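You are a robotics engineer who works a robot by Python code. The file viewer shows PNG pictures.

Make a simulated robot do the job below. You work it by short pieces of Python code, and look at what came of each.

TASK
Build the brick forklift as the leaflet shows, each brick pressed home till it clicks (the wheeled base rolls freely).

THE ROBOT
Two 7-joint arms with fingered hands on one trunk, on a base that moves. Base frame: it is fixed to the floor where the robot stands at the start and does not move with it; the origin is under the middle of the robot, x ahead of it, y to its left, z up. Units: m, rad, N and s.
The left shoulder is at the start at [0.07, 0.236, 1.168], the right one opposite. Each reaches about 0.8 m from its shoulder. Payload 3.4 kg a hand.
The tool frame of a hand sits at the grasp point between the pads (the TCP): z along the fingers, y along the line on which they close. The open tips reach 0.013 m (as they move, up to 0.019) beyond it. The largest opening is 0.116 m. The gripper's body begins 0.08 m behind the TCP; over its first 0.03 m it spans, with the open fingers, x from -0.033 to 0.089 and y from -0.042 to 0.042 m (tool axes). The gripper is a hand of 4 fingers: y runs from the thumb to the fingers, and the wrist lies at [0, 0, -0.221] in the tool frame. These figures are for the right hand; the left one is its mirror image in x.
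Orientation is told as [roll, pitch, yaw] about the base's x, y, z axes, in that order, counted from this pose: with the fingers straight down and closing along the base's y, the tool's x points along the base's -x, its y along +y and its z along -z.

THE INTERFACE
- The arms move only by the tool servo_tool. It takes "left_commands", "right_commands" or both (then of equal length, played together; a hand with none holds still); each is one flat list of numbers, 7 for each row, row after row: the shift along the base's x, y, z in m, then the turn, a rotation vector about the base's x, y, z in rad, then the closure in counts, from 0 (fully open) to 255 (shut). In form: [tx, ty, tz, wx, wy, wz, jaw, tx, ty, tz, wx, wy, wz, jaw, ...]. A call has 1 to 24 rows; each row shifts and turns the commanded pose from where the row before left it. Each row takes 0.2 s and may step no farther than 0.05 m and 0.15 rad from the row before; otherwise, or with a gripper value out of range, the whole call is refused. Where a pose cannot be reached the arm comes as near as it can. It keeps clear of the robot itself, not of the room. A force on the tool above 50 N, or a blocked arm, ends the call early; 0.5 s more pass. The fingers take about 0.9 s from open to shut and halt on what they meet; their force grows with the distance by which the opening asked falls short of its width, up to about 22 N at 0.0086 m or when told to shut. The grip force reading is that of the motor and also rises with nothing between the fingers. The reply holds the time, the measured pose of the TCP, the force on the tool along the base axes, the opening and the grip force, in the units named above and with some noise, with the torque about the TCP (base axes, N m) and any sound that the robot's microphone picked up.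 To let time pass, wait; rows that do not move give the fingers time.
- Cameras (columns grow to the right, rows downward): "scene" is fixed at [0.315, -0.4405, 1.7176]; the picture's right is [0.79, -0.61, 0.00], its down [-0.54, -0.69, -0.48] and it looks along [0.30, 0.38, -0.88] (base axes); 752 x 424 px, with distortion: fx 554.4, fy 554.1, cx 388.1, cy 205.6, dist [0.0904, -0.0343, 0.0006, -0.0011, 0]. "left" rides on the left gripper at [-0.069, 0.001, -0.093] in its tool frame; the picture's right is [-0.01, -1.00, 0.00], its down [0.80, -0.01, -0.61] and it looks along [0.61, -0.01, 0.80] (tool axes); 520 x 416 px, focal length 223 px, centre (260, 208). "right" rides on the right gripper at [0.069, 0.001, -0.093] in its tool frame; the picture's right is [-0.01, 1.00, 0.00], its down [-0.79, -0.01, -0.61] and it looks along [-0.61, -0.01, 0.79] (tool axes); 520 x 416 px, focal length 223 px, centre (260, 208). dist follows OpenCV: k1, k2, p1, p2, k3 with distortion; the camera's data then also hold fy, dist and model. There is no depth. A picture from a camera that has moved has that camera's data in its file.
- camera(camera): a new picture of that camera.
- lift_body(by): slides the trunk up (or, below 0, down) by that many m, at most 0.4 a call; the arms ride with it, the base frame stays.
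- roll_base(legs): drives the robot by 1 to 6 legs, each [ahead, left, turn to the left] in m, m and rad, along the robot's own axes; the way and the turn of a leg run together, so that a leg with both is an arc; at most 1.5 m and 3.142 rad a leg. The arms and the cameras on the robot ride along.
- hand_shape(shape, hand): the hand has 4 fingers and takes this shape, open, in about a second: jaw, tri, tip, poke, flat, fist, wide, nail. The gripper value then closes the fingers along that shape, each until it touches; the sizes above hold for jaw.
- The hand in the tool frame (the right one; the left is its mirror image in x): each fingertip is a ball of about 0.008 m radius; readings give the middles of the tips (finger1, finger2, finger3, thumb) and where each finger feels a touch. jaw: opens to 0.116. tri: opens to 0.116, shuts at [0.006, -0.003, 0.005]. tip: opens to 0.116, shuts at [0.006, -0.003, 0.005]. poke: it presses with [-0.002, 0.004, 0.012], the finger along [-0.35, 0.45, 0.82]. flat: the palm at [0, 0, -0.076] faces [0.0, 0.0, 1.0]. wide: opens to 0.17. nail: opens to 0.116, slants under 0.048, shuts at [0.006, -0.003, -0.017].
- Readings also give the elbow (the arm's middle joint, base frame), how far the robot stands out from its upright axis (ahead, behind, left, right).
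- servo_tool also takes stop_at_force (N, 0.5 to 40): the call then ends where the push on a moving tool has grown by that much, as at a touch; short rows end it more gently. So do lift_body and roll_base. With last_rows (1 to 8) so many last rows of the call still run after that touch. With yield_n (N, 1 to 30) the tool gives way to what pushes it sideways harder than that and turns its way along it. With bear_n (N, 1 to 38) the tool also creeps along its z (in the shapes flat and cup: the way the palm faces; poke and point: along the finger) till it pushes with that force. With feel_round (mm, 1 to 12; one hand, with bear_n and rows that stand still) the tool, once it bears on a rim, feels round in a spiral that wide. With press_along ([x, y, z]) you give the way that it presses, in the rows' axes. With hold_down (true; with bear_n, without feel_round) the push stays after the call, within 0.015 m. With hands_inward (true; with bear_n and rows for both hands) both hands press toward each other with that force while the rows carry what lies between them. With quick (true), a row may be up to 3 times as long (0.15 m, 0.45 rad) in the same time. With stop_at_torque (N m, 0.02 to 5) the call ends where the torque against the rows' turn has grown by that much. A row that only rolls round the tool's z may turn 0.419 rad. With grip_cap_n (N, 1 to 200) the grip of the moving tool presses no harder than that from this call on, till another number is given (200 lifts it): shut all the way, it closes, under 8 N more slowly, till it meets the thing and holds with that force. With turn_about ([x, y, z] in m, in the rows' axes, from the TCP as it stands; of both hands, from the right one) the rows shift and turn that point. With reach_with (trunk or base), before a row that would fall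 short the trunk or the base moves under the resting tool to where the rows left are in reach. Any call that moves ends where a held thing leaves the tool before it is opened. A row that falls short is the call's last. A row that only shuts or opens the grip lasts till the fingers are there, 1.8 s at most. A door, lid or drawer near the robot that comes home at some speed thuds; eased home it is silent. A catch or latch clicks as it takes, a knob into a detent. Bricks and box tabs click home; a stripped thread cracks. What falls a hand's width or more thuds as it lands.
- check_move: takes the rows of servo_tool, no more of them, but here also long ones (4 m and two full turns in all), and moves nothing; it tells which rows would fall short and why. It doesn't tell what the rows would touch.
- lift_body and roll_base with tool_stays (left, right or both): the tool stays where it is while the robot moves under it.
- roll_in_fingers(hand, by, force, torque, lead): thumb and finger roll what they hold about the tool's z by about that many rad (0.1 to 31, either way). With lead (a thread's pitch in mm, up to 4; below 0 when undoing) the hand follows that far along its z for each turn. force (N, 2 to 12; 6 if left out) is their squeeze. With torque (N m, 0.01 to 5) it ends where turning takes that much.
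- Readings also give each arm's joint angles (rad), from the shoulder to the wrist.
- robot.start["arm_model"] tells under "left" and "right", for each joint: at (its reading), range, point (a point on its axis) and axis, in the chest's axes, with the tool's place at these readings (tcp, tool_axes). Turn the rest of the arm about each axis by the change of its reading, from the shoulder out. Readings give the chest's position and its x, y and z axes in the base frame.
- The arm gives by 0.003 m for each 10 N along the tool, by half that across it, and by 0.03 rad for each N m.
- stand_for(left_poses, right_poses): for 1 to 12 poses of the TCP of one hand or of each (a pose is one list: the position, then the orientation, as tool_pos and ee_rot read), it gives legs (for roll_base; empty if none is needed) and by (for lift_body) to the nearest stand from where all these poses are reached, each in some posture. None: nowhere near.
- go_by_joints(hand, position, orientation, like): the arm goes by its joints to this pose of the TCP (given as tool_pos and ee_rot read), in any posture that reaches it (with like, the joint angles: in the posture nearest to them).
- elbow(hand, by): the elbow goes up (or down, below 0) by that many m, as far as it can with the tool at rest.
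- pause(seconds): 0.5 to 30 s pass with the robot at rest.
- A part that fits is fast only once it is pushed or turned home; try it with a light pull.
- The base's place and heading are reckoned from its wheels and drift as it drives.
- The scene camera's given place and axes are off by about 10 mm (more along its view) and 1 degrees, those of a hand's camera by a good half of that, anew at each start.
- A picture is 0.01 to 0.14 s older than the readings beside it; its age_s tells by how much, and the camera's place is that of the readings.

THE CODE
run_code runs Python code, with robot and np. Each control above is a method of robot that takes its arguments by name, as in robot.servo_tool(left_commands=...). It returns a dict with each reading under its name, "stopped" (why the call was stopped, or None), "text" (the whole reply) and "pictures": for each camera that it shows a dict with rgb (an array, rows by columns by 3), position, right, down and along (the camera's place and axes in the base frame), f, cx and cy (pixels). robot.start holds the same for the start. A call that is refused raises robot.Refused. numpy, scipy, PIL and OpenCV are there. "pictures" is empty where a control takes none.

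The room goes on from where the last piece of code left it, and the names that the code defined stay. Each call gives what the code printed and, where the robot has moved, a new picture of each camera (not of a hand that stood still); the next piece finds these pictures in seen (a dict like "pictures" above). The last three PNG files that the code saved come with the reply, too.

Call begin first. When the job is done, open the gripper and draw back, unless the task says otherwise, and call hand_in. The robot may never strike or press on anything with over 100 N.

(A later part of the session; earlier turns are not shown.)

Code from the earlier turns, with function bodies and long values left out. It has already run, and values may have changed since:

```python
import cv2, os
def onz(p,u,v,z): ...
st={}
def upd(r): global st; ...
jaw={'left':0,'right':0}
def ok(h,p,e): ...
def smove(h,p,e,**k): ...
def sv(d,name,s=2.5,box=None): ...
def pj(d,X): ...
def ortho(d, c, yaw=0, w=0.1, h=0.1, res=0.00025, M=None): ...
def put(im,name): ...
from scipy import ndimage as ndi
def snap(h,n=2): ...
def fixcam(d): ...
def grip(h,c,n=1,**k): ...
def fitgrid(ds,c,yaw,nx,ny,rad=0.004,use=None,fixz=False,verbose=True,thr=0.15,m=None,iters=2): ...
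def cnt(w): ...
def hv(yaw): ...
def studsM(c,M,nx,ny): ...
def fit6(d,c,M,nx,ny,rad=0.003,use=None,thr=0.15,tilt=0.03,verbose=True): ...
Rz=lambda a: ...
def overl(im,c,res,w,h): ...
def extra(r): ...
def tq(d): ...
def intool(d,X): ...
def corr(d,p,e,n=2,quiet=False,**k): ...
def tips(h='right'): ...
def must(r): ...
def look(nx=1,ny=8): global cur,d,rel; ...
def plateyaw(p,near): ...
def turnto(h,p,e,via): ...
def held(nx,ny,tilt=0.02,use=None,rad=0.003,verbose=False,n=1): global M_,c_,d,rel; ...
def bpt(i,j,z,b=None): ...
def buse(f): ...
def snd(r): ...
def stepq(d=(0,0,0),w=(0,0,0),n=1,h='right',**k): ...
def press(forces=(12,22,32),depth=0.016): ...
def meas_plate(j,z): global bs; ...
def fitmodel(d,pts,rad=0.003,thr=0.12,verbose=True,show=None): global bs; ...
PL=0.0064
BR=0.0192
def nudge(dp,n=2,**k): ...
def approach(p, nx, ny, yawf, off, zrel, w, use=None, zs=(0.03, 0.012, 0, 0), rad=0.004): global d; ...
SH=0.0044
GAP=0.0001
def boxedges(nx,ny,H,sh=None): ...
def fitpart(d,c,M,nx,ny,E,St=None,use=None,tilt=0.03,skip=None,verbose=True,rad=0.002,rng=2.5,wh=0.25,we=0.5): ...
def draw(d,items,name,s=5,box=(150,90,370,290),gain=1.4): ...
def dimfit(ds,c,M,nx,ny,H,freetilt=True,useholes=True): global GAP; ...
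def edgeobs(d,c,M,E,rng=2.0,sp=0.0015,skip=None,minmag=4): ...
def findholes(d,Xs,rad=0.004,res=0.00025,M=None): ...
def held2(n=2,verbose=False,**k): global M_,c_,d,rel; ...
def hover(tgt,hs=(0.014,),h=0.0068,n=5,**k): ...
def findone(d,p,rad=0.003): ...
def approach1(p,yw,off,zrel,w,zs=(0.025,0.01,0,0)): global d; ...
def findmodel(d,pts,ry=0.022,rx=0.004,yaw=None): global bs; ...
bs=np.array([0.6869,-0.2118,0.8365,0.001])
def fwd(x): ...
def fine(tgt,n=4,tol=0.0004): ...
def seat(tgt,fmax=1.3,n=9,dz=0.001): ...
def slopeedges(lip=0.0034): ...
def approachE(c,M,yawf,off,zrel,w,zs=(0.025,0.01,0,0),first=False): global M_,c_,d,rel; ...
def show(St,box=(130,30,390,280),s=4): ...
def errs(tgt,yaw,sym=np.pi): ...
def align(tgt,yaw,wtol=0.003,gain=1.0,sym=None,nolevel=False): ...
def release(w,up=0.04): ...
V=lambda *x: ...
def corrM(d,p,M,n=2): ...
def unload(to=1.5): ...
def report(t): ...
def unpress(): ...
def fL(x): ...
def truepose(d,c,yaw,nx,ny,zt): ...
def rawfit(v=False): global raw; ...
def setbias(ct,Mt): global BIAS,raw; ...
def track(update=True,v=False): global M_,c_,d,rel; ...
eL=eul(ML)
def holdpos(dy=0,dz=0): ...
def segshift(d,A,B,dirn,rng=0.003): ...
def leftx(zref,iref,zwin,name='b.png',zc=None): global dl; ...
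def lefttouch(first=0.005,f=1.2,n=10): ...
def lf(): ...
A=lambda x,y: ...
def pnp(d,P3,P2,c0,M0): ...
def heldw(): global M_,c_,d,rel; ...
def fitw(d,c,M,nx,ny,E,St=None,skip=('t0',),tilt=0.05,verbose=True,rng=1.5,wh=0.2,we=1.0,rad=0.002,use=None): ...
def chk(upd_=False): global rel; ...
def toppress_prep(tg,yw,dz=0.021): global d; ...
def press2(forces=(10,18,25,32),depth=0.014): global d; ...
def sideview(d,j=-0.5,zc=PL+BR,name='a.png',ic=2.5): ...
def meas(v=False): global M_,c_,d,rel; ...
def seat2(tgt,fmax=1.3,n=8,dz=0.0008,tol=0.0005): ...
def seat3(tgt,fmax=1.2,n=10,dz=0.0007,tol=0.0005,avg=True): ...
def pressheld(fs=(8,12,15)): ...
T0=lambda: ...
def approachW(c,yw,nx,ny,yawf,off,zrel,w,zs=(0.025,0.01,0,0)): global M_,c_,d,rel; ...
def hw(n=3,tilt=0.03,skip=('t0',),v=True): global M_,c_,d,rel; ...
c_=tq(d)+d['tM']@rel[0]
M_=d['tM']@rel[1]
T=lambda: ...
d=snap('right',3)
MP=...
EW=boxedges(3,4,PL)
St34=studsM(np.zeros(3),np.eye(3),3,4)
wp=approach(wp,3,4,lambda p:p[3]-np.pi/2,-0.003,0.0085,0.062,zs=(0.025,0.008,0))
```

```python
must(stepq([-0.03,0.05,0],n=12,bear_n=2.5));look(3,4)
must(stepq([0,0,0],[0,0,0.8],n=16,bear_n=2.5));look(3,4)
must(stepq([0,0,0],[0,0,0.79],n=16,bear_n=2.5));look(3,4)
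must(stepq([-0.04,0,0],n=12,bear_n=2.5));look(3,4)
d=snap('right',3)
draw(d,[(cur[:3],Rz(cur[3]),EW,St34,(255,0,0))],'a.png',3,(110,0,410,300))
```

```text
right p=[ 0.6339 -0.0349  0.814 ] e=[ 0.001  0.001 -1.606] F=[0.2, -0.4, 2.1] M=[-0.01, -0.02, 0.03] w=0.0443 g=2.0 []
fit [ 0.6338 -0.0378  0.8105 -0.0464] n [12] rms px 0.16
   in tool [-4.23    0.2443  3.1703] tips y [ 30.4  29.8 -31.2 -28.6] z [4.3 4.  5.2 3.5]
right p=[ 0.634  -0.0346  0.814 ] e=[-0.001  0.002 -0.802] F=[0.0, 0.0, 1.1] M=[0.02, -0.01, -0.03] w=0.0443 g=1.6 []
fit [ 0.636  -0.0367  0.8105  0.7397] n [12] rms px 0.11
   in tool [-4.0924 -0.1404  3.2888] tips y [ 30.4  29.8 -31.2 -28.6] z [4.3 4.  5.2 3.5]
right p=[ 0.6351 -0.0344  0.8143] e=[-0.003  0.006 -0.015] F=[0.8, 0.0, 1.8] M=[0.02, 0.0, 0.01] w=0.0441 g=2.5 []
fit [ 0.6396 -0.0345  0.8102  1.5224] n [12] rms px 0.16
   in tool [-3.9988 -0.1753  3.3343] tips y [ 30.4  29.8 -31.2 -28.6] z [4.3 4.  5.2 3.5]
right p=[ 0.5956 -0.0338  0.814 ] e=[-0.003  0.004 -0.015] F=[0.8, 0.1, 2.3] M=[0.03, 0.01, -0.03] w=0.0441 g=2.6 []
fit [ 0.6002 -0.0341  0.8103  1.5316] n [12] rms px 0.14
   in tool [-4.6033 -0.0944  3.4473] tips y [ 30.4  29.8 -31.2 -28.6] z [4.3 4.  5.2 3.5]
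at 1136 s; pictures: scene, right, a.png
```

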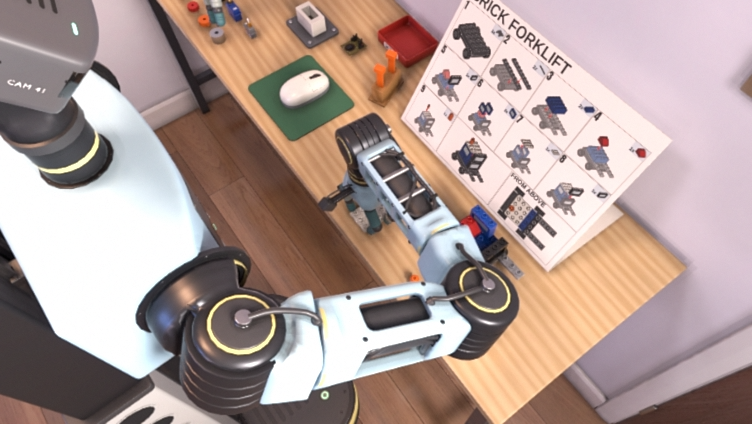

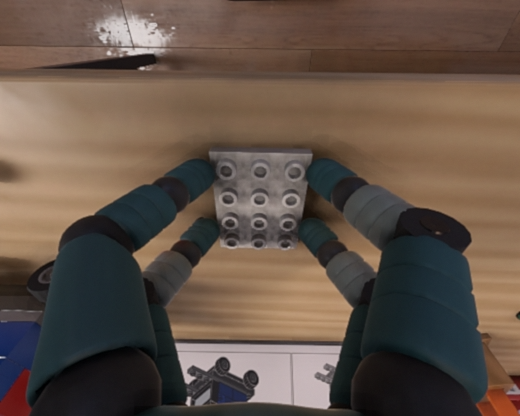

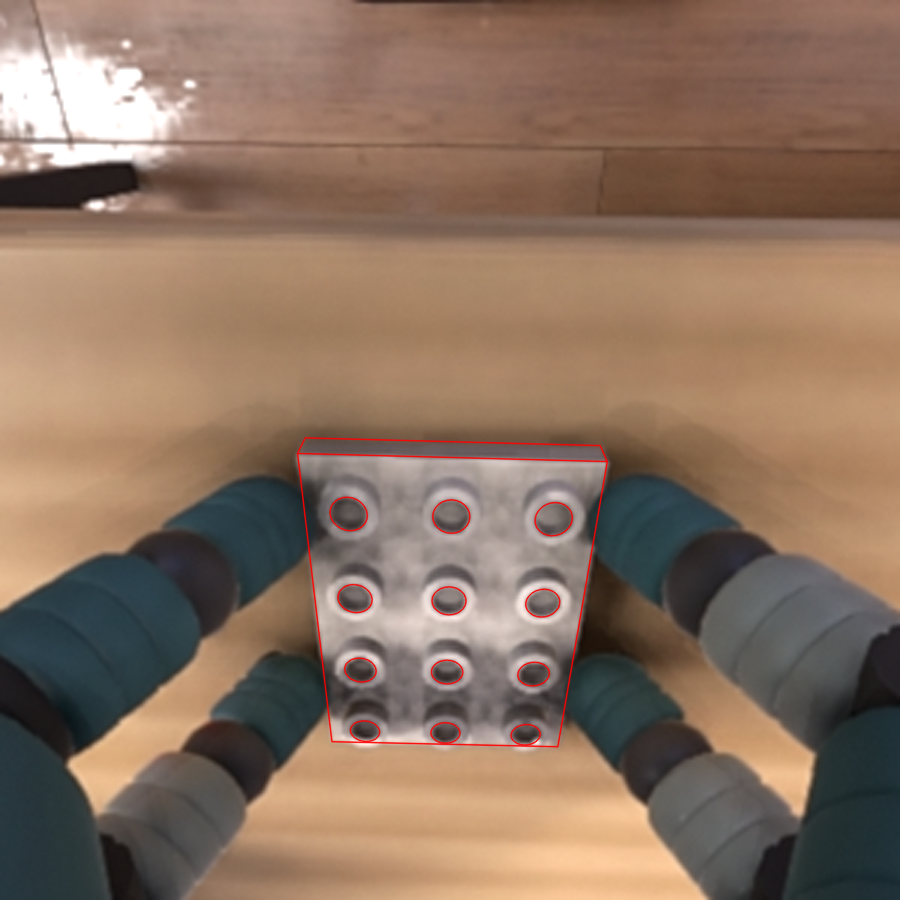

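```python
print(d['position'])
for u,vs in ((150,(70,77.5)),(260,(71.5,79)),(380,(73,81))):
    print([onz(d,u,v,0.8).round(4) for v in vs])
col=d['rgb'][64:88,250:270].mean((1,2));print(np.c_[np.arange(64,88),col].round(0).T)
```

```text
[ 0.5273 -0.0318  0.9039]
[array([ 0.5359, -0.0766,  0.8   ]), array([ 0.5385, -0.0774,  0.8   ])]
[array([ 0.537 , -0.0327,  0.8   ]), array([ 0.5396, -0.0327,  0.8   ])]
[array([0.5382, 0.0153, 0.8   ]), array([0.541 , 0.0161, 0.8   ])]
[[ 64.  65.  66.  67.  68.  69.  70.  71.  72.  73.  74.  75.  76.  77.  78.  79.  80.  81.  82.  83.  84.  85.  86.  87.]
 [ 71.  71.  71.  71.  71.  70.  71.  72.  74.  75.  73.  70.  71.  73.  76.  83.  89.  94.  97.  97.  99. 101.  99.  98.]]
at 1136 s; pictures: none, as the robot has not moved
```

```python
must(stepq([-0.028,0,0],n=10,bear_n=2.5));look(3,4)
must(stepq([0.559-cur[0],0,0],n=8,bear_n=2.2));look(3,4)
must(stepq([0.552-cur[0],0,0],n=6,bear_n=2.0));look(3,4)
d=snap('right',3)
draw(d,[(cur[:3],Rz(cur[3]),EW,St34,(255,0,0))],'a.png',4,(150,80,370,300))
```

```text
right p=[ 0.5686 -0.0335  0.8141] e=[-0.003  0.004 -0.015] F=[0.9, -0.1, 3.3] M=[0.03, -0.04, -0.01] w=0.0441 g=2.2 []
fit [ 0.573  -0.0333  0.8104  1.533 ] n [12] rms px 0.13
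   in tool [-4.7798 -0.1173  3.3027] tips y [ 30.4  29.8 -31.2 -28.6] z [4.3 4.  5.2 3.5]
right p=[ 0.554  -0.0328  0.815 ] e=[-0.003  0.006 -0.015] F=[0.3, -0.4, 3.7] M=[0.06, -0.02, 0.0] w=0.0441 g=2.0 []
fit [ 0.5583 -0.0326  0.8109  1.5345] n [12] rms px 0.14
   in tool [-4.9844 -0.0969  3.4357] tips y [ 30.4  29.8 -31.2 -28.6] z [4.3 4.  5.2 3.5]
right p=[ 0.5489 -0.0321  0.8127] e=[-0.003  0.006 -0.015] F=[1.6, -0.2, 2.2] M=[0.0, -0.02, 0.0] w=0.0441 g=2.0 []
fit [ 0.5533 -0.0321  0.8095  1.5338] n [12] rms px 0.12
   in tool [-4.909  -0.1126  3.4061] tips y [ 30.4  29.8 -31.2 -28.6] z [4.3 4.  5.2 3.5]
at 1142 s; pictures: scene, right, a.png
```

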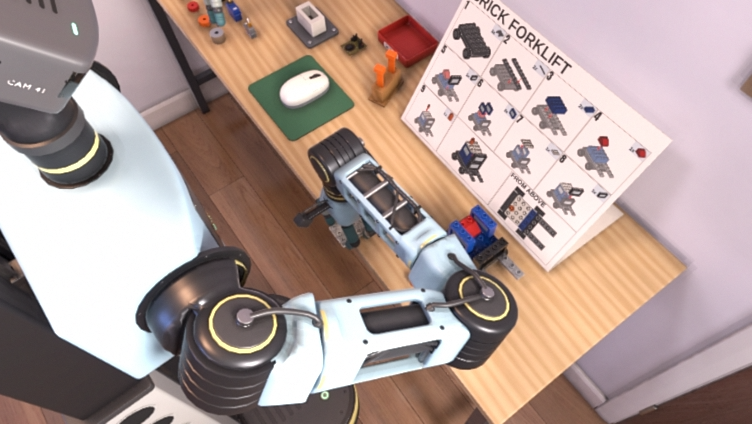

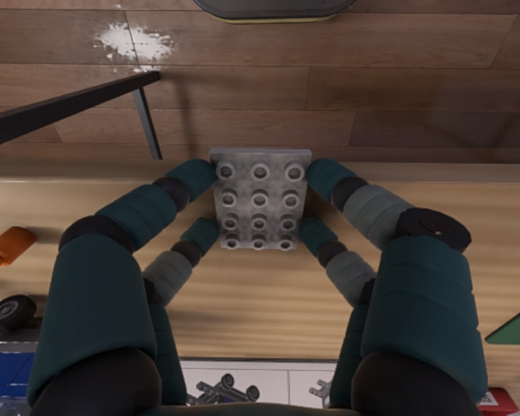

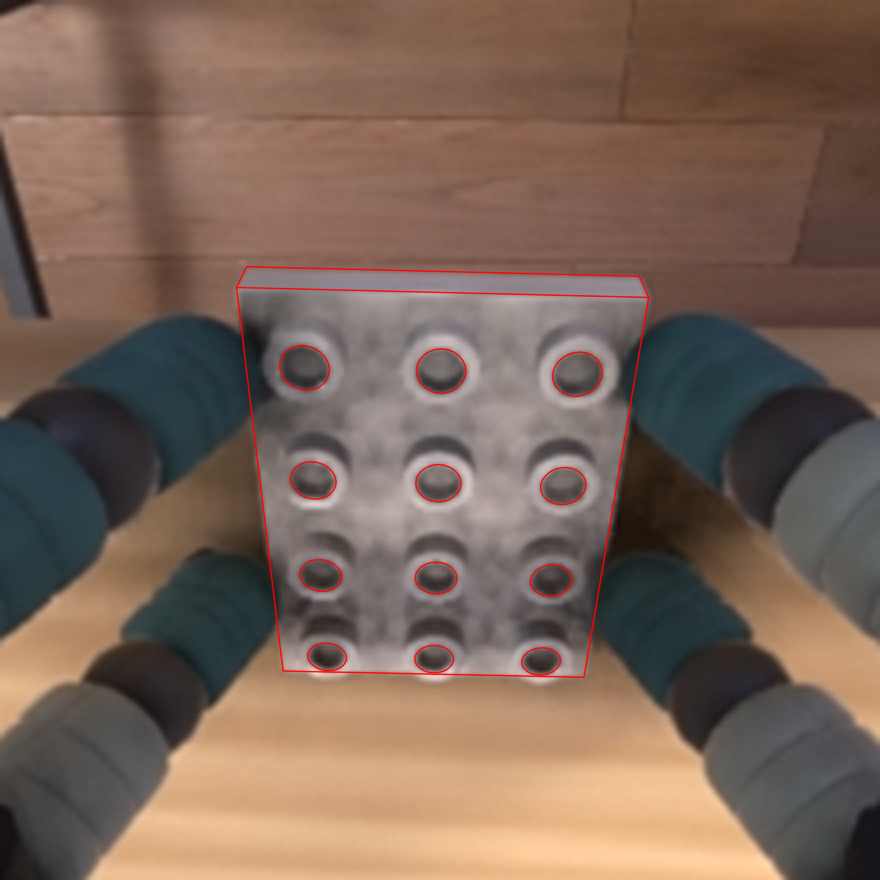

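```python
must(stepq([-0.0025,0,0],n=4,bear_n=2.0));look(3,4)
grip('right',cnt(0.052),2);grip('right',cnt(0.06),2)
must(stepq([0,0,0.012],n=4));upd(robot.pause(seconds=0.5))
d=snap('right',3);wp=fitgrid(d,cur[:3],cur[3],3,4)
yw=wp[3]-np.pi/2
g=wp[:3]-0.041*hv(yw)
corr(d,[g[0],g[1],0.823],[0,0,yw]);d=snap('right',3);wp=fitgrid(d,wp[:3],wp[3],3,4);print(intool(d,wp)*1000)
def edgex(d,y):
    xs=np.arange(0.525,0.555,0.0002);X=np.array([[x,y+dy,0.8] for x in xs for dy in (-0.003,0,0.003)]);uv=pj(d,X)
    pr=ndi.map_coordinates(d['rgb'].mean(2),[uv[:,1],uv[:,0]],order=1).reshape(len(xs),3).mean(1);g=ndi.gaussian_filter1d(pr,3,order=1)
    return xs[g.argmax()],g.max()
print([edgex(d,wp[1]+dy) for dy in (-0.09,-0.07,0.07,0.09)])
draw(d,[(wp[:3],Rz(wp[3]),EW,St34,(255,0,0))],'a.png',4,(150,110,370,330))
```

```text
right p=[ 0.5463 -0.0332  0.8146] e=[-0.003  0.006 -0.015] F=[2.1, 0.9, 3.1] M=[0.03, -0.04, -0.01] w=0.0441 g=1.8 []
fit [ 0.5502 -0.033   0.8109  1.5357] n [12] rms px 0.09
   in tool [-4.8362 -0.0546  2.9831] tips y [ 30.4  29.8 -31.2 -28.6] z [4.3 4.  5.2 3.5]
right p=[ 0.5445 -0.0336  0.8248] e=[-0.003  0.006 -0.015] F=[-0.2, 0.3, -0.4] M=[0.0, -0.02, -0.03] w=0.0594 g=0.1 []
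fit [ 0.5488 -0.0334  0.8106  1.5336] n [12] rms px 0.16
corr [-36.7593   1.535   -1.9455] [  2.8426  -6.0763 -22.1692] right p=[ 0.5063 -0.0318  0.8229] e=[ 0.001  0.    -0.032] F=[-0.4, 1.0, 0.2] M=[-0.01, -0.03, 0.01] w=0.0594 g=0.0
fit [ 0.5486 -0.0332  0.8103  1.5337] n [12] rms px 0.11
[-42.7628  -0.7636  12.5568]
[(np.float64(0.552799999999997), np.float32(2.6794589)), (np.float64(0.5373999999999987), np.float32(2.4275362)), (np.float64(0.5377999999999986), np.float32(1.2104051)), (np.float64(0.5541999999999968), np.float32(0.79749537))]
at 1150 s; pictures: scene, right, a.png
```

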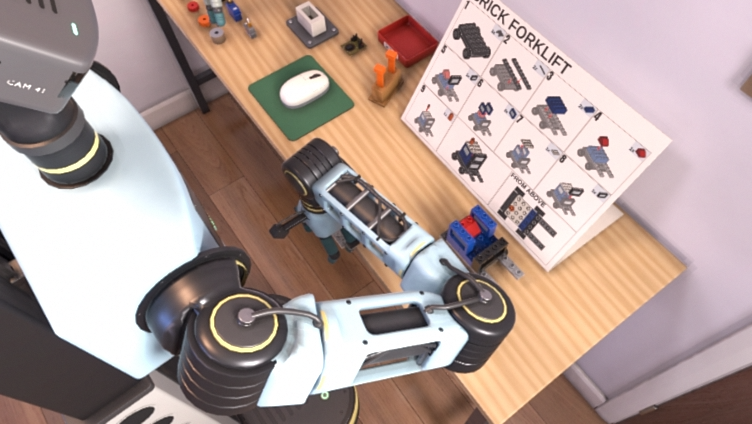

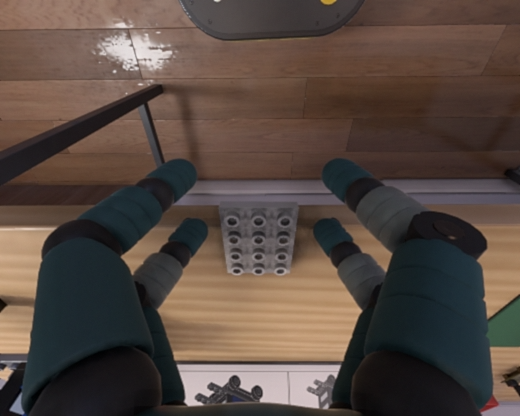

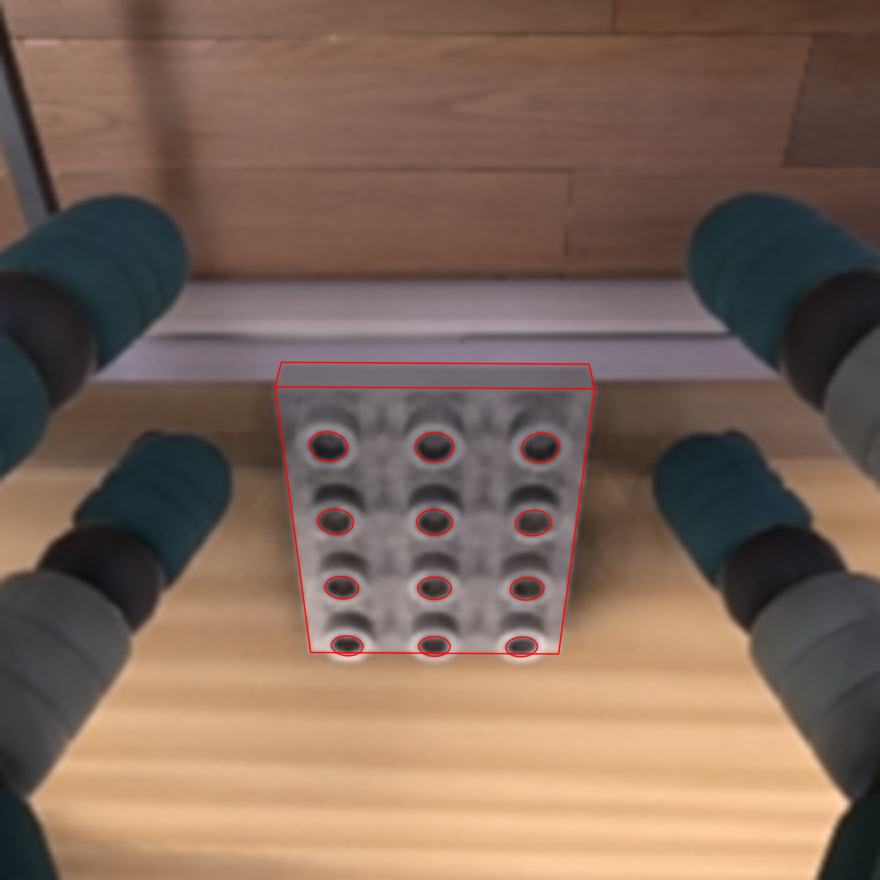

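```python
yw=wp[3]-np.pi/2;g=wp[:3]-0.040*hv(yw)
corr(d,[g[0],g[1],0.817],[0,0,yw],quiet=True);d=snap('right',3);wp=fitgrid(d,wp[:3],wp[3],3,4);print(intool(d,wp)*1000)
e=d['tM']@(intool(d,wp)-V(-0.040,0,-0.003))
r=stepq(e,n=10,stop_at_force=2);upd(robot.pause(seconds=0.5))
for k in range(3):
    d=snap('right',3);wp=fitgrid(d,wp[:3],wp[3],3,4);e=intool(d,wp)-V(-0.040,0,-0.003);print(intool(d,wp)*1000,st['right_wrist_force'])
    if np.abs(e).max()<0.0007 or r['stopped']: break
    nudge(d['tM']@e*0.8,n=1)
draw(d,[(wp[:3],Rz(wp[3]),EW,St34,(255,0,0))],'a.png',4,(150,110,370,330))
```

```text
fit [ 0.5492 -0.0338  0.8107  1.5312] n [12] rms px 0.13
[-38.5621  -0.0188   6.4958]
right p=[ 0.5105 -0.0337  0.8079] e=[ 0.     0.001 -0.043] F=[0.2, -0.1, 0.0] M=[-0.01, 0.02, 0.01] w=0.0594 g=0.2 []
fit [ 0.5498 -0.034   0.8104  1.5294] n [12] rms px 0.16
[-40.5166   0.7705  -2.4836] [0.8, 0.4, -0.7]
F [-0.22  0.11 -0.42] M [0.0, -0.03, 0.0] [] []
fit [ 0.5498 -0.034   0.8104  1.5307] n [12] rms px 0.16
[-40.288    0.6599  -2.8416] [0.5, 0.5, -0.2]
at 1155 s; pictures: scene, right, a.png
```

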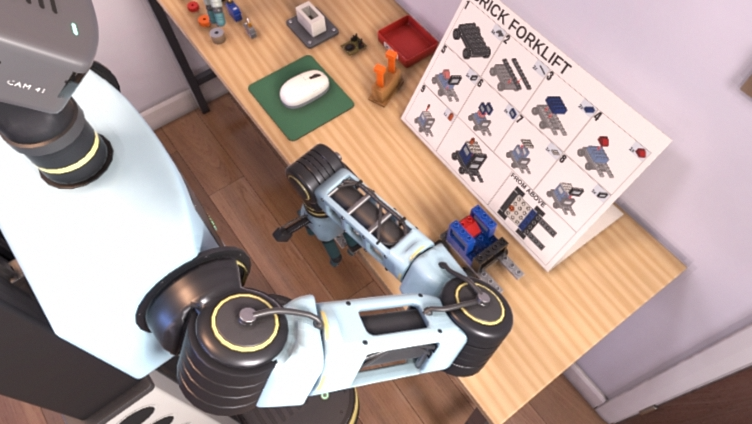

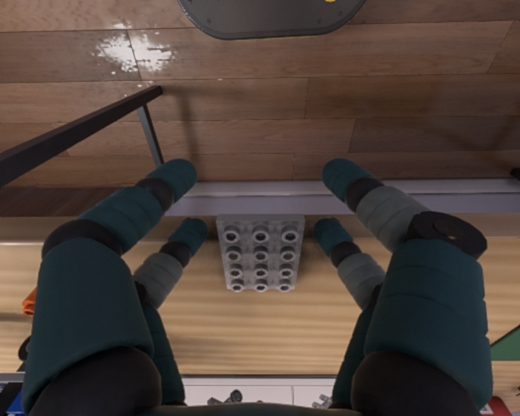

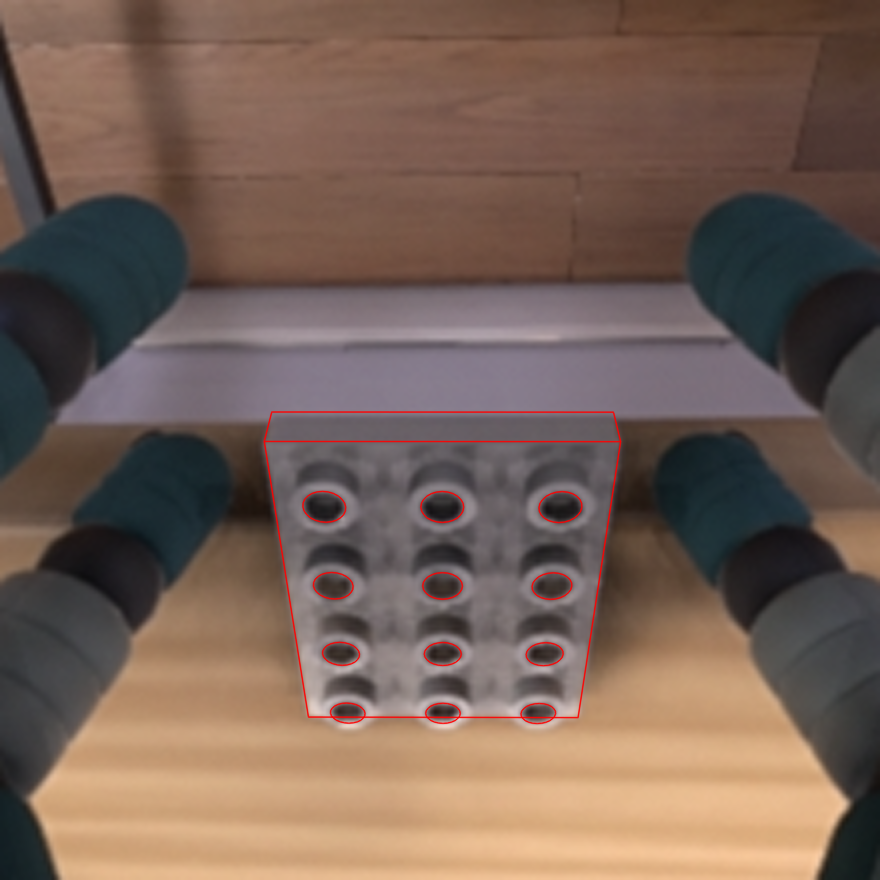

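```python
rel=(intool(d,wp),d['tM'].T@Rz(wp[3]))
jaw['right']=cnt(0.036)
stepq(n=8,grip_cap_n=4);held(3,4,tilt=0.05,n=2);print(st.get('right_touch'))
stepq(n=5,grip_cap_n=10);held(3,4,tilt=0.05,n=2);print(st.get('right_touch'))
must(stepq([0,0,0.003],n=4));upd(robot.pause(seconds=1));held(3,4,tilt=0.05,n=2)
draw(d,[(c_,M_,EW,St34,(255,0,0))],'a.png',4,(150,110,370,330))
```

```text
right p=[ 0.5107 -0.0334  0.8074] e=[ 0.     0.001 -0.043] F=[-0.8, -0.6, -0.1] M=[0.04, 0.0, 0.0] w=0.0384 g=4.0 ['right_mean force: [0.08, -0.03, -0.16]']
   held [ 0.5496 -0.034   0.8107] [0.011  0.0005 1.5314] in tool [-40.06   0.62  -3.19] tips y [ 22.2  30.4 -29.8 -24.7] z [3.1 4.6 6.1 4.2]
[None, [-0.0191, 0.0239, 0.0043], [-0.0194, -0.0233, 0.0051], None]
right p=[ 0.5107 -0.0334  0.8075] e=[ 0.     0.001 -0.043] F=[-0.5, 0.7, -0.2] M=[-0.03, -0.03, -0.05] w=0.0378 g=0.0 ['right_mean force: [-0.08, -0.14, 0.16]']
   held [ 0.549  -0.0346  0.8112] [-0.0479 -0.0046  1.5323] in tool [-39.58   0.02  -3.61] tips y [ 25.5  28.4 -30.4 -25.6] z [5.3 4.1 5.6 5.2]
[None, [-0.0193, 0.0238, 0.0053], [-0.018, -0.0239, 0.0058], None]
right p=[ 0.5077 -0.0318  0.8104] e=[ 0.     0.001 -0.043] F=[1.2, -0.3, -0.1] M=[0.0, 0.03, -0.01] w=0.0377 g=0.1 []
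   held [ 0.548  -0.0332  0.8137] [ 0.009  -0.0022  1.5303] in tool [-40.08   0.23  -2.95] tips y [ 25.5  28.4 -29.  -25.6] z [5.3 4.1 5.3 5.2]
at 1162 s; pictures: scene, right, a.png
```

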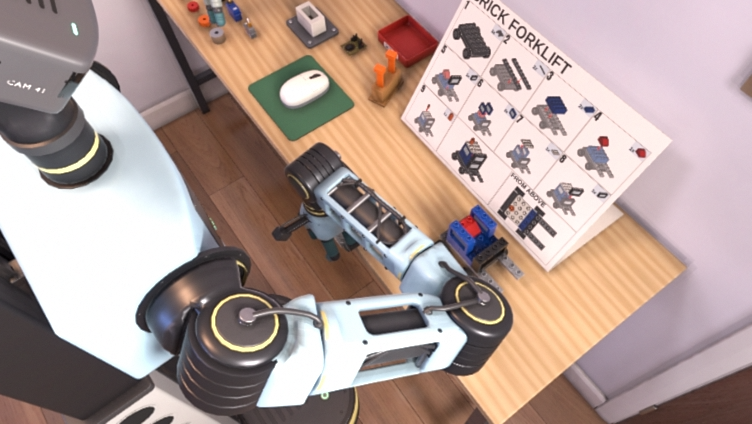

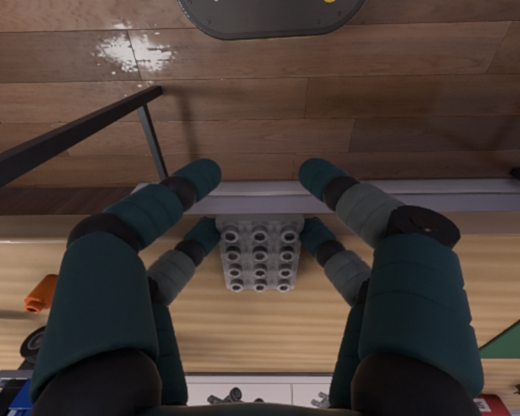

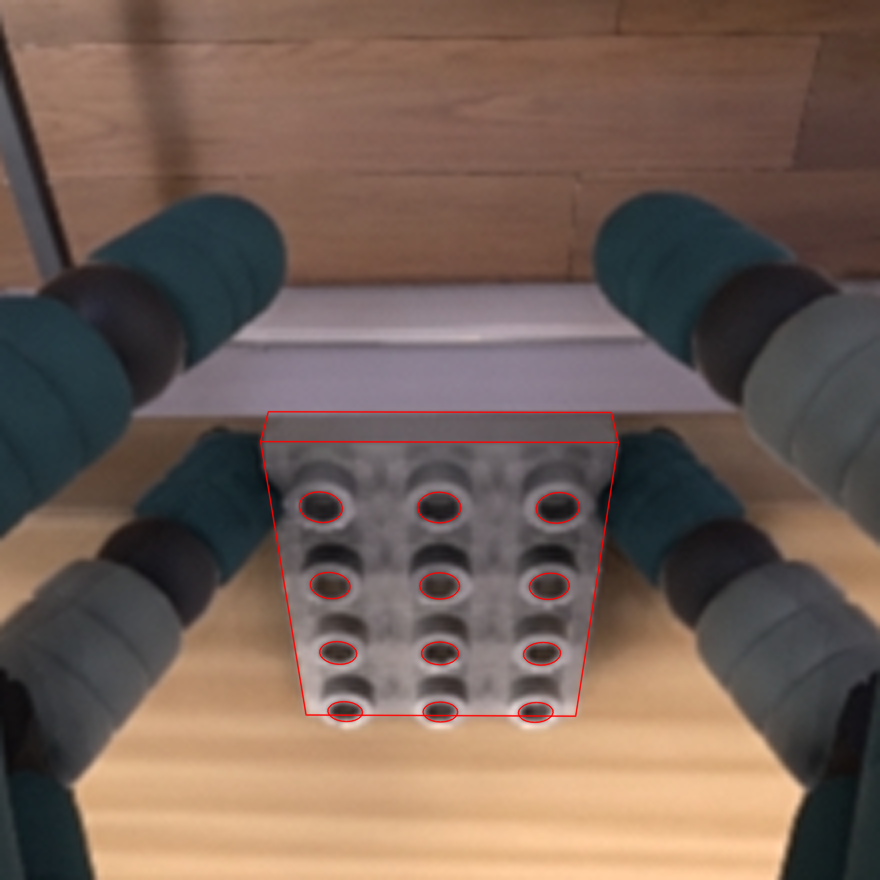

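```python
must(stepq([0.001,0,0.012],n=6));held(3,4,tilt=0.05,n=2)
must(stepq([0.06,0,0.003],n=10));upd(robot.pause(seconds=1));held(3,4,tilt=0.05,n=2)
upd(robot.pause(seconds=3));held(3,4,tilt=0.05,n=3);print(st.get('right_touch'))
draw(d,[(c_,M_,EW,St34,(255,0,0))],'a.png',4,(150,110,370,330))
```

```text
right p=[ 0.5119 -0.0316  0.8232] e=[ 0.     0.001 -0.043] F=[-0.7, 0.1, 0.4] M=[0.0, 0.01, 0.0] w=0.0375 g=0.0 []
   held [ 0.5513 -0.0324  0.8262] [ 0.0116 -0.0047  1.5316] in tool [-39.8    0.37  -3.2 ] tips y [ 25.5  28.4 -29.  -25.6] z [5.3 4.1 5.3 5.2]
right p=[ 0.5717 -0.0332  0.8251] e=[ 0.     0.003 -0.043] F=[-1.1, -0.3, -0.2] M=[0.0, 0.01, -0.01] w=0.0376 g=0.1 []
   held [ 0.6113 -0.0342  0.8283] [ 0.012  -0.0031  1.5313] in tool [-40.04   0.23  -2.94] tips y [ 25.5  28.4 -28.4 -25.6] z [5.3 4.1 4.7 5.2]
   held [ 0.6113 -0.0342  0.8283] [ 0.0121 -0.0031  1.5312] in tool [-40.02   0.23  -2.95] tips y [ 25.5  28.4 -28.4 -25.6] z [5.3 4.1 4.7 5.2]
[None, [-0.0192, 0.0238, 0.0059], [-0.0185, -0.0246, 0.0051], None]
at 1170 s; pictures: scene, right, a.png
```

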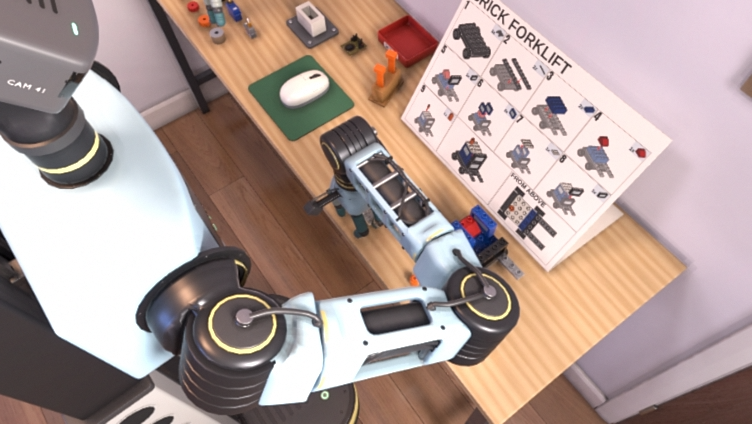

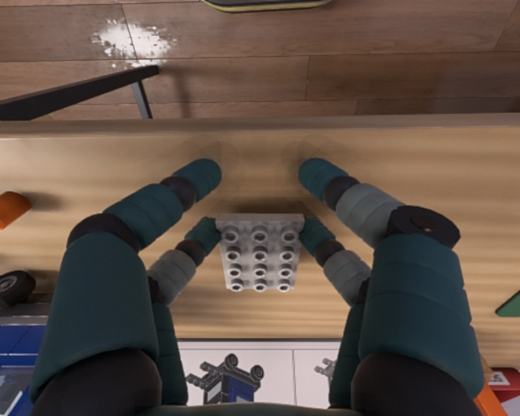

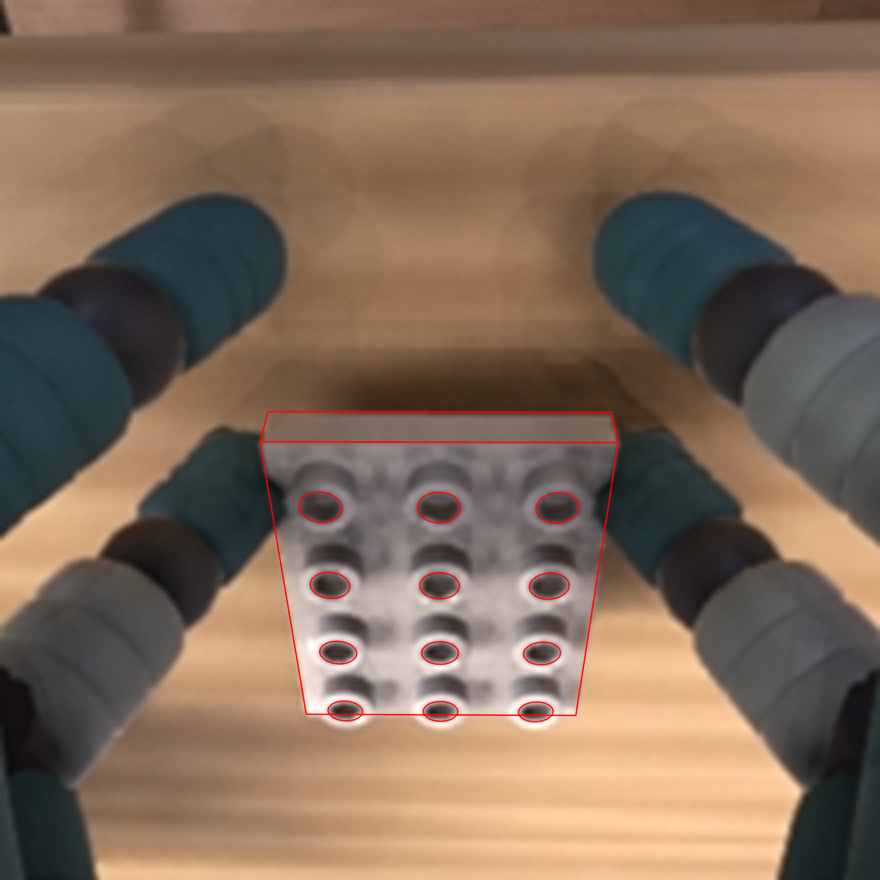

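```python
T=lambda:bpt(2,1.5,2*PL+3*BR);YOFF=np.pi/2;SYM=np.pi;HB=PL+SH
t=T();yw=bs[3]-0.003
must(stepq([0.04,0,0.11],n=14));held(3,4,tilt=0.05,n=2)
g=t-0.040*hv(yw)
must(smove('right',[g[0],g[1],0.935],[0,0,yw],step=0.015));held(3,4,tilt=0.05,n=2)
must(smove('right',[g[0],g[1],0.92],[0,0,yw],step=0.01));upd(robot.pause(seconds=0.5));held(3,4,tilt=0.05,n=3)
must(smove('left',[0.68,0.10,0.98],eL))
must(smove('left',[0.692,-0.06,0.90],eL));upd(robot.pause(seconds=0.5))
d=snap('right',3);dl=snap('left',3)
MP=[(0,j,0) for j in range(2)]+[(5,j,PL+2*BR) for j in range(4)]+[(i,0,PL) for i in (6,7,8)]+[(4,0,PL+BR)]
draw(d,[(c_,M_,EW,St34,(255,0,0)),(np.zeros(3),np.eye(3),[],[bpt(*p) for p in MP],(0,255,0))],'a.png',4,(130,110,370,330))
sv(dl,'b.png',5,(170,170,350,350))
```

```text
right p=[ 0.6118 -0.031   0.9363] e=[ 0.     0.001 -0.043] F=[0.3, -0.6, -1.0] M=[0.02, -0.01, -0.04] w=0.0372 g=0.0 []
   held [ 0.6514 -0.0331  0.94  ] [ 0.0172 -0.003   1.5304] in tool [-40.08   0.26  -2.81] tips y [ 25.5  28.4 -28.4 -25.6] z [5.3 4.1 4.7 5.2]
right p=[ 0.6507 -0.1965  0.936 ] e=[ 0.002  0.    -0.015] F=[-0.4, -0.2, 0.3] M=[-0.03, 0.01, 0.02] w=0.0372 g=0.0 ['right_touch: [-, [-0.0192, 0.0242, 0.005], [-0.0186, -0.0246, 0.0053], -]']
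   held [ 0.6907 -0.1967  0.9382] [ 0.0191 -0.0062  1.5612] in tool [-40.28   0.26  -2.62] tips y [ 25.5  28.4 -28.4 -25.6] z [5.3 4.1 4.7 5.2]
right p=[ 0.6525 -0.1939  0.92  ] e=[ 0.     0.    -0.017] F=[0.6, -0.1, -0.4] M=[0.02, -0.02, 0.0] w=0.0372 g=0.0 ['right_touch: [-, [-0.0191, 0.0239, 0.0056], [-0.0184, -0.0237, 0.0054], -]']
   held [ 0.692  -0.1941  0.9221] [ 0.0195 -0.0044  1.559 ] in tool [-40.25   0.24  -2.63] tips y [ 25.5  28.4 -28.4 -25.6] z [5.3 4.1 4.7 5.2]
left p=[0.681  0.0977 0.9798] e=[-0.003  0.517  1.572] F=[-0.4, 0.5, 0.0] M=[0.0, -0.04, -0.04] w=0.1157 g=0.0 ['right_touch: [-, [-0.0189, 0.024, 0.0045], [-0.0192, -0.0245, 0.0046], -]']
left p=[ 0.6919 -0.0574  0.8996] e=[0.002 0.524 1.569] F=[-0.1, 0.6, -0.4] M=[0.02, 0.0, -0.01] w=0.1157 g=0.1 ['right_touch: [-, [-0.0193, 0.0242, 0.005], [-0.0195, -0.024, 0.0048], -]']
at 1183 s; pictures: scene, right, left, a.png, b.png
```

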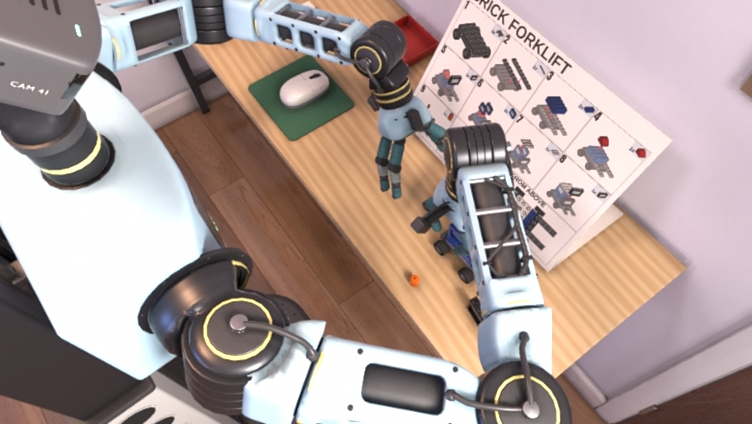

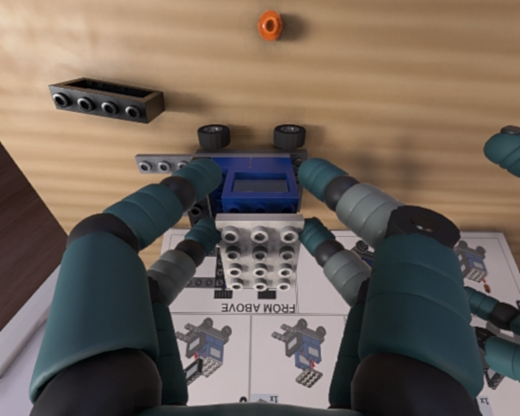

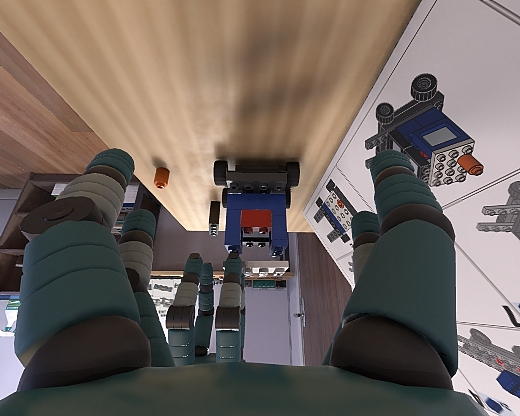

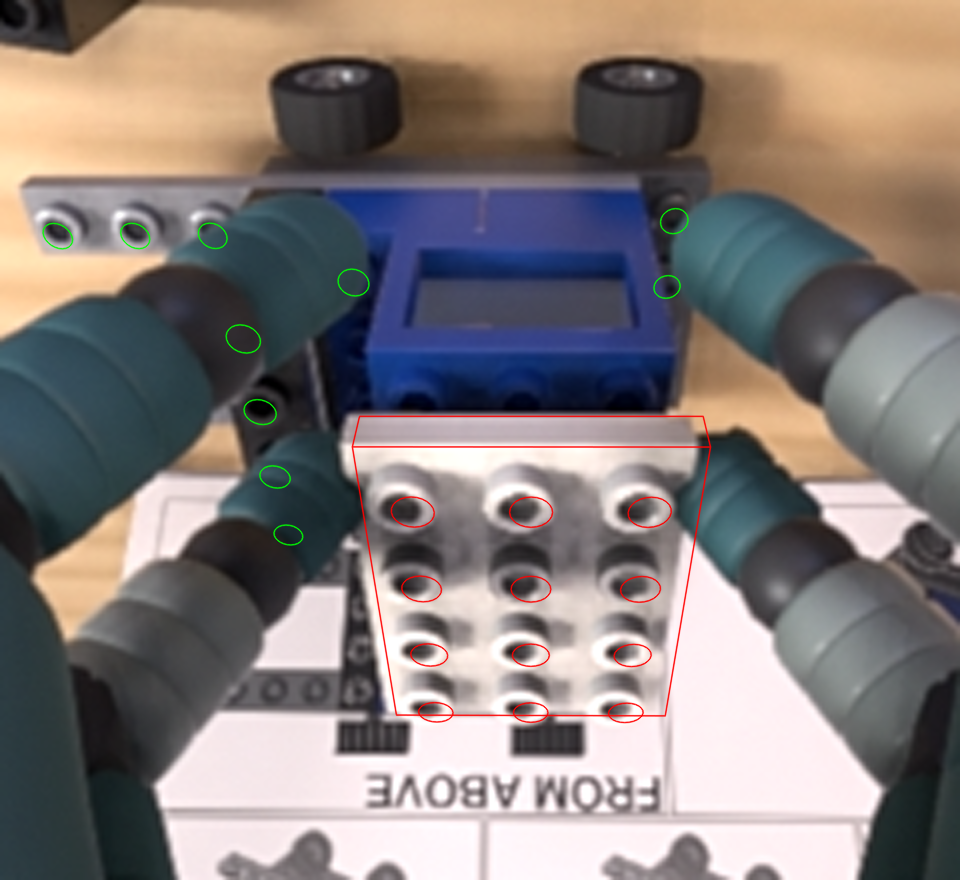

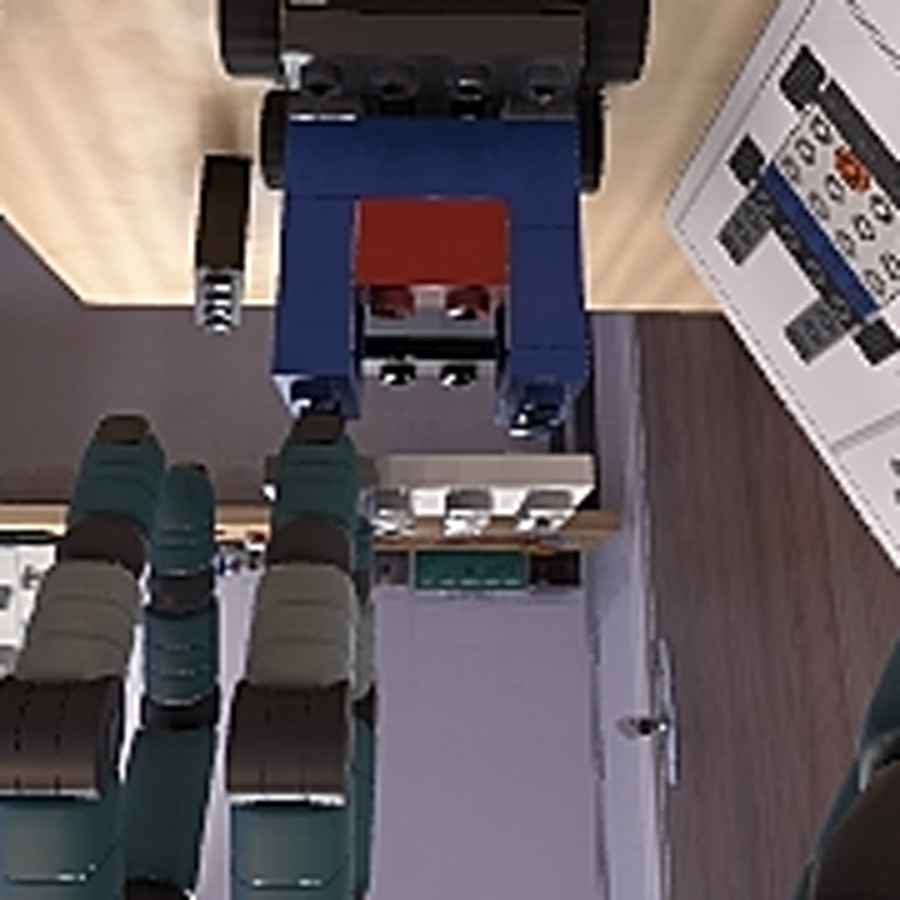

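```python
ZT=PL+3*BR-SH   # top of blue windows
def measR(v=True):
    global d,c_,M_,rel,bs
    d=snap('right',3);c_,M_=fit6(d,tq(d)+d['tM']@rel[0],d['tM']@rel[1],3,4,tilt=0.03,verbose=False);rel=(intool(d,c_),d['tM'].T@M_)
    ey=Rz(bs[3])[:,1];ex=Rz(bs[3])[:,0];gi=GAP/0.016
    for k in range(2):
        sy=[segshift(d,bpt(i,-0.5,ZT-0.013),bpt(i,-0.5,ZT-0.001),ey) for i in (0.5+gi,3.5-gi)]
        sx=[segshift(d,bpt(i0,-0.5,ZT),bpt(i0+0.9,-0.5,ZT),ex) for i0 in (0.6,2.5)]
        bs[:2]+=(np.mean(sy)*ey+np.mean(sx)*ex)[:2];bs[3]+=0.5*(sx[1]-sx[0])/0.0304
    P=lambda a,b,z:c_+M_@V(a,b,z)
    py=[segshift(d,P(s*(0.024-GAP),0.032-GAP,-SH-PL+0.0005),P(s*(0.024-GAP),0.032-GAP,-SH-0.0005),ey) for s in (1,-1)]
    px=[segshift(d,P(a,0.032-GAP,-SH-PL),P(a+0.014,0.032-GAP,-SH-PL),ex) for a in (0.008,-0.022)]
    if v: print('   win',np.round(np.r_[sy,sx]*1000,2),'plate',np.round(np.r_[py,px]*1000,2))
print(M_[:,1])
bs[2]=0.8365
measR();report(T());measR();report(T())
EB=boxedges(1,3,2*BR)
def showR(): draw(d,[(c_,M_,EW,St34,(255,0,0)),(bpt(2,0,PL+3*BR),Rz(bs[3]),EB,[],(0,255,0))],'a.png',7,(200,150,320,300))
showR()
```

```text
[-0.9997  0.0117  0.0195]
   win [ 1.8 -1.8 -0.  -0. ] plate [-0.1  0.1  0.5  0.5]
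   ERR mm [  0.67   1.74 -14.82] mrad [ -7.1 -21.2  -2.2] in tool [-40.2   0.2  -2.6] model [ 0.6919 -0.2019  0.8365 -0.0139]
   win [ 1.8 -1.7 -0.  -0. ] plate [-0.1  0.1  0.5  0.5]
   ERR mm [  0.67   1.74 -14.82] mrad [ -7.  -21.1  -2.3] in tool [-40.2   0.2  -2.6] model [ 0.6919 -0.2019  0.8365 -0.0139]
at 1183 s; pictures: a.png
```

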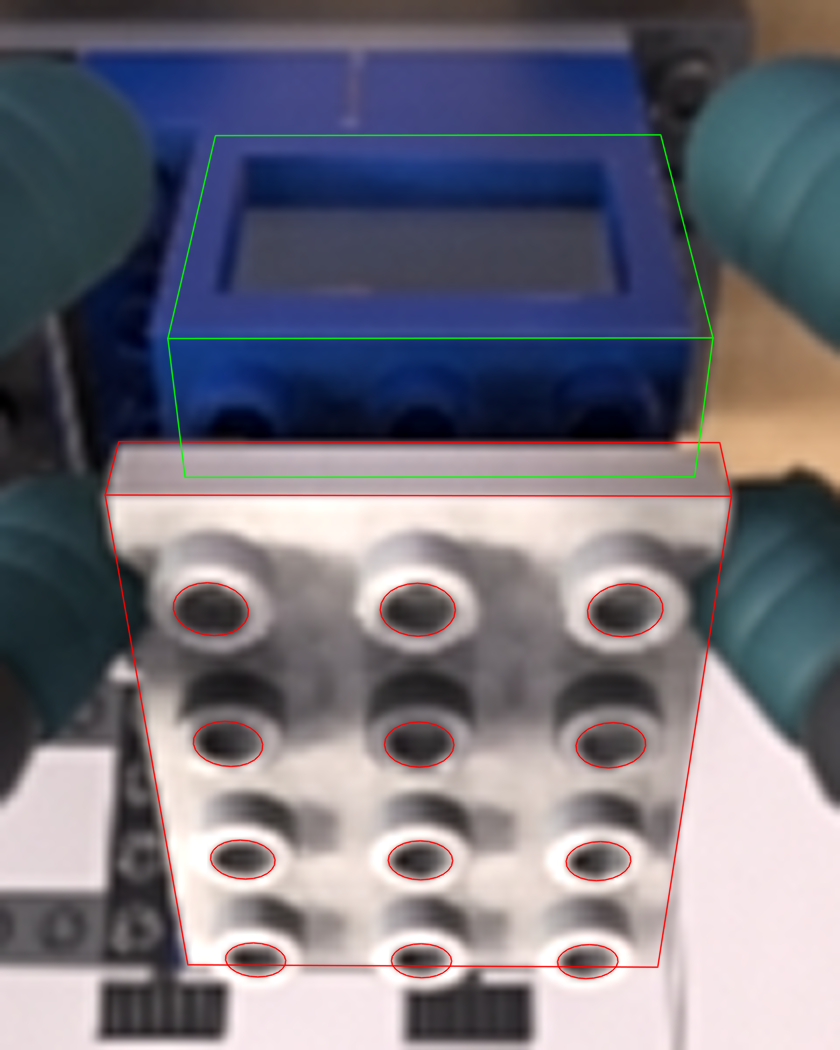

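```python
def measR(v=True):
    global d,c_,M_,rel,bs
    d=snap('right',3);c_,M_=fit6(d,tq(d)+d['tM']@rel[0],d['tM']@rel[1],3,4,tilt=0.03,verbose=False);rel=(intool(d,c_),d['tM'].T@M_)
    ey=Rz(bs[3])[:,1];ex=Rz(bs[3])[:,0];gi=GAP/0.016
    for k in range(3):
        si=[segshift(d,bpt(i,-0.5,ZT-0.028),bpt(i,-0.5,ZT-0.008),ey,rng=0.003 if k==0 else 0.001) for i in (0.8,3.2)]
        sx=[segshift(d,bpt(i0,-0.5,ZT-0.0062),bpt(i0+0.8,-0.5,ZT-0.0062),ex,rng=0.002) for i0 in (0.95,2.25)] if False else [segshift(d,bpt(i0,-0.5,ZT),bpt(i0+0.9,-0.5,ZT),ex,rng=0.0015) for i0 in (0.6,2.5)]
        bs[:2]+=(np.mean(si)*ey+np.mean(sx)*ex)[:2];bs[3]+=0.3*(sx[1]-sx[0])/0.0304
    sy=[segshift(d,bpt(i,-0.5,ZT-0.010),bpt(i,-0.5,ZT-0.001),ey,rng=0.001) for i in (0.5+gi,3.5-gi)]
    P=lambda a,b,z:c_+M_@V(a,b,z)
    py=[segshift(d,P(s*(0.024-GAP),0.032-GAP,-SH-PL+0.0005),P(s*(0.024-GAP),0.032-GAP,-SH-0.0005),ey,rng=0.001) for s in (1,-1)]
    px=[segshift(d,P(a,0.032-GAP,-SH-PL),P(a+0.014,0.032-GAP,-SH-PL),ex,rng=0.0015) for a in (0.008,-0.022)]
    if v: print('   win in',np.round(np.r_[si]*1000,2),'out',np.round(np.r_[sy]*1000,2),'top',np.round(np.r_[sx]*1000,2),'plate',np.round(np.r_[py,px]*1000,2))
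meas=lambda v=False:measR(v)
def measL(h,name='b.png'):
    global dl
    dl=snap('left',3);ex=Rz(bs[3])[:,0];ez=V(0,0,1)
    B=lambda j,z:bpt(0.5,j,z)
    wx=[segshift(dl,B(j,ZT-0.016),B(j,ZT-0.001),ex,rng=0.003) for j in (-0.5,3.5)];dx=np.mean(wx)*ex
    wz=[segshift(dl,B(j,ZT)+dx,B(j+0.6,ZT)+dx,ez,rng=0.0025) for j in (-0.4,2.8)];dz=np.mean(wz[1:])*ez
    pz=[segshift(dl,B(j,ZT+h)+dx+dz,B(j+0.7,ZT+h)+dx+dz,ez,rng=0.002) for j in (0.9,2.6)];hz=h+np.mean(pz)
    pxx=[segshift(dl,B(j,ZT+hz+0.001)+dx+dz,B(j,ZT+hz+0.0055)+dx+dz,ex,rng=0.002) for j in (-0.5,3.5)]
    print('   L: win x',np.round(np.r_[wx]*1000,2),'z',np.round(np.r_[wz]*1000,2),'gap',np.round((h+np.r_[pz])*1000,2),'plate x',np.round(np.r_[pxx]*1000,2),'(+x edge rel)',round((pxx[1]-(wx[1]-np.mean(wx)))*1000,2))
    im,_=ortho(dl,B(1.5,ZT)+dx+dz,M=np.stack([ex,ez,V(0,0,0)],1),w=0.1,h=0.06,res=0.0001);im=np.clip(im*1.3,0,255).astype('u1')
    for x_ in (-0.032,0.032):
        i=int((x_+0.05)/0.0001)
        for y0 in range(0,600,30): cv2.line(im,(i,y0),(i,y0+8),(255,255,0),1)
    put(im,name)
bs[1]-=0.0017
measR();report(T())
align(T()+V(0,0,0.011),bs[3]+YOFF,wtol=0.004);measR();report(T())
align(T()+V(0,0,0.0075),bs[3]+YOFF,wtol=0.006);measR();e,w=report(T());measL(-e[2]);showR()
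```

```text
win in [-0.7  0.8] out [0.5 0.4] top [-0. -0.] plate [-0.1  0.1  0.5  0.5]
   ERR mm [  0.62  -0.46 -14.82] mrad [ -7.  -21.   -3.2] in tool [-40.2   0.2  -2.6] model [ 0.6919 -0.2041  0.8365 -0.0148]
   win in [-0.7  0.7] out [0.6 0.5] top [-0. -0.] plate [-0.1  0.1  0.4  0.5]
   ERR mm [  0.55  -0.61 -10.74] mrad [ 0.3 -0.4 -5.9] in tool [-40.3   0.2  -2.6] model [ 0.6924 -0.2037  0.8365 -0.0158]
   win in [-0.6  0.7] out [0.7 0.4] top [-0.   0.1] plate [-0.1  0.1  0.4  0.5]
   ERR mm [-0.08 -0.52 -8.03] mrad [-0.3 -0.6 -2.2] in tool [-40.3   0.2  -2.6] model [ 0.6928 -0.2036  0.8365 -0.0119]
   L: win x [-0.8 -0.4] z [-1.  -0.1] gap [7.93 7.93] plate x [ 0.2 -0.6] (+x edge rel) -0.8
at 1186 s; pictures: scene, right, b.png, a.png
```

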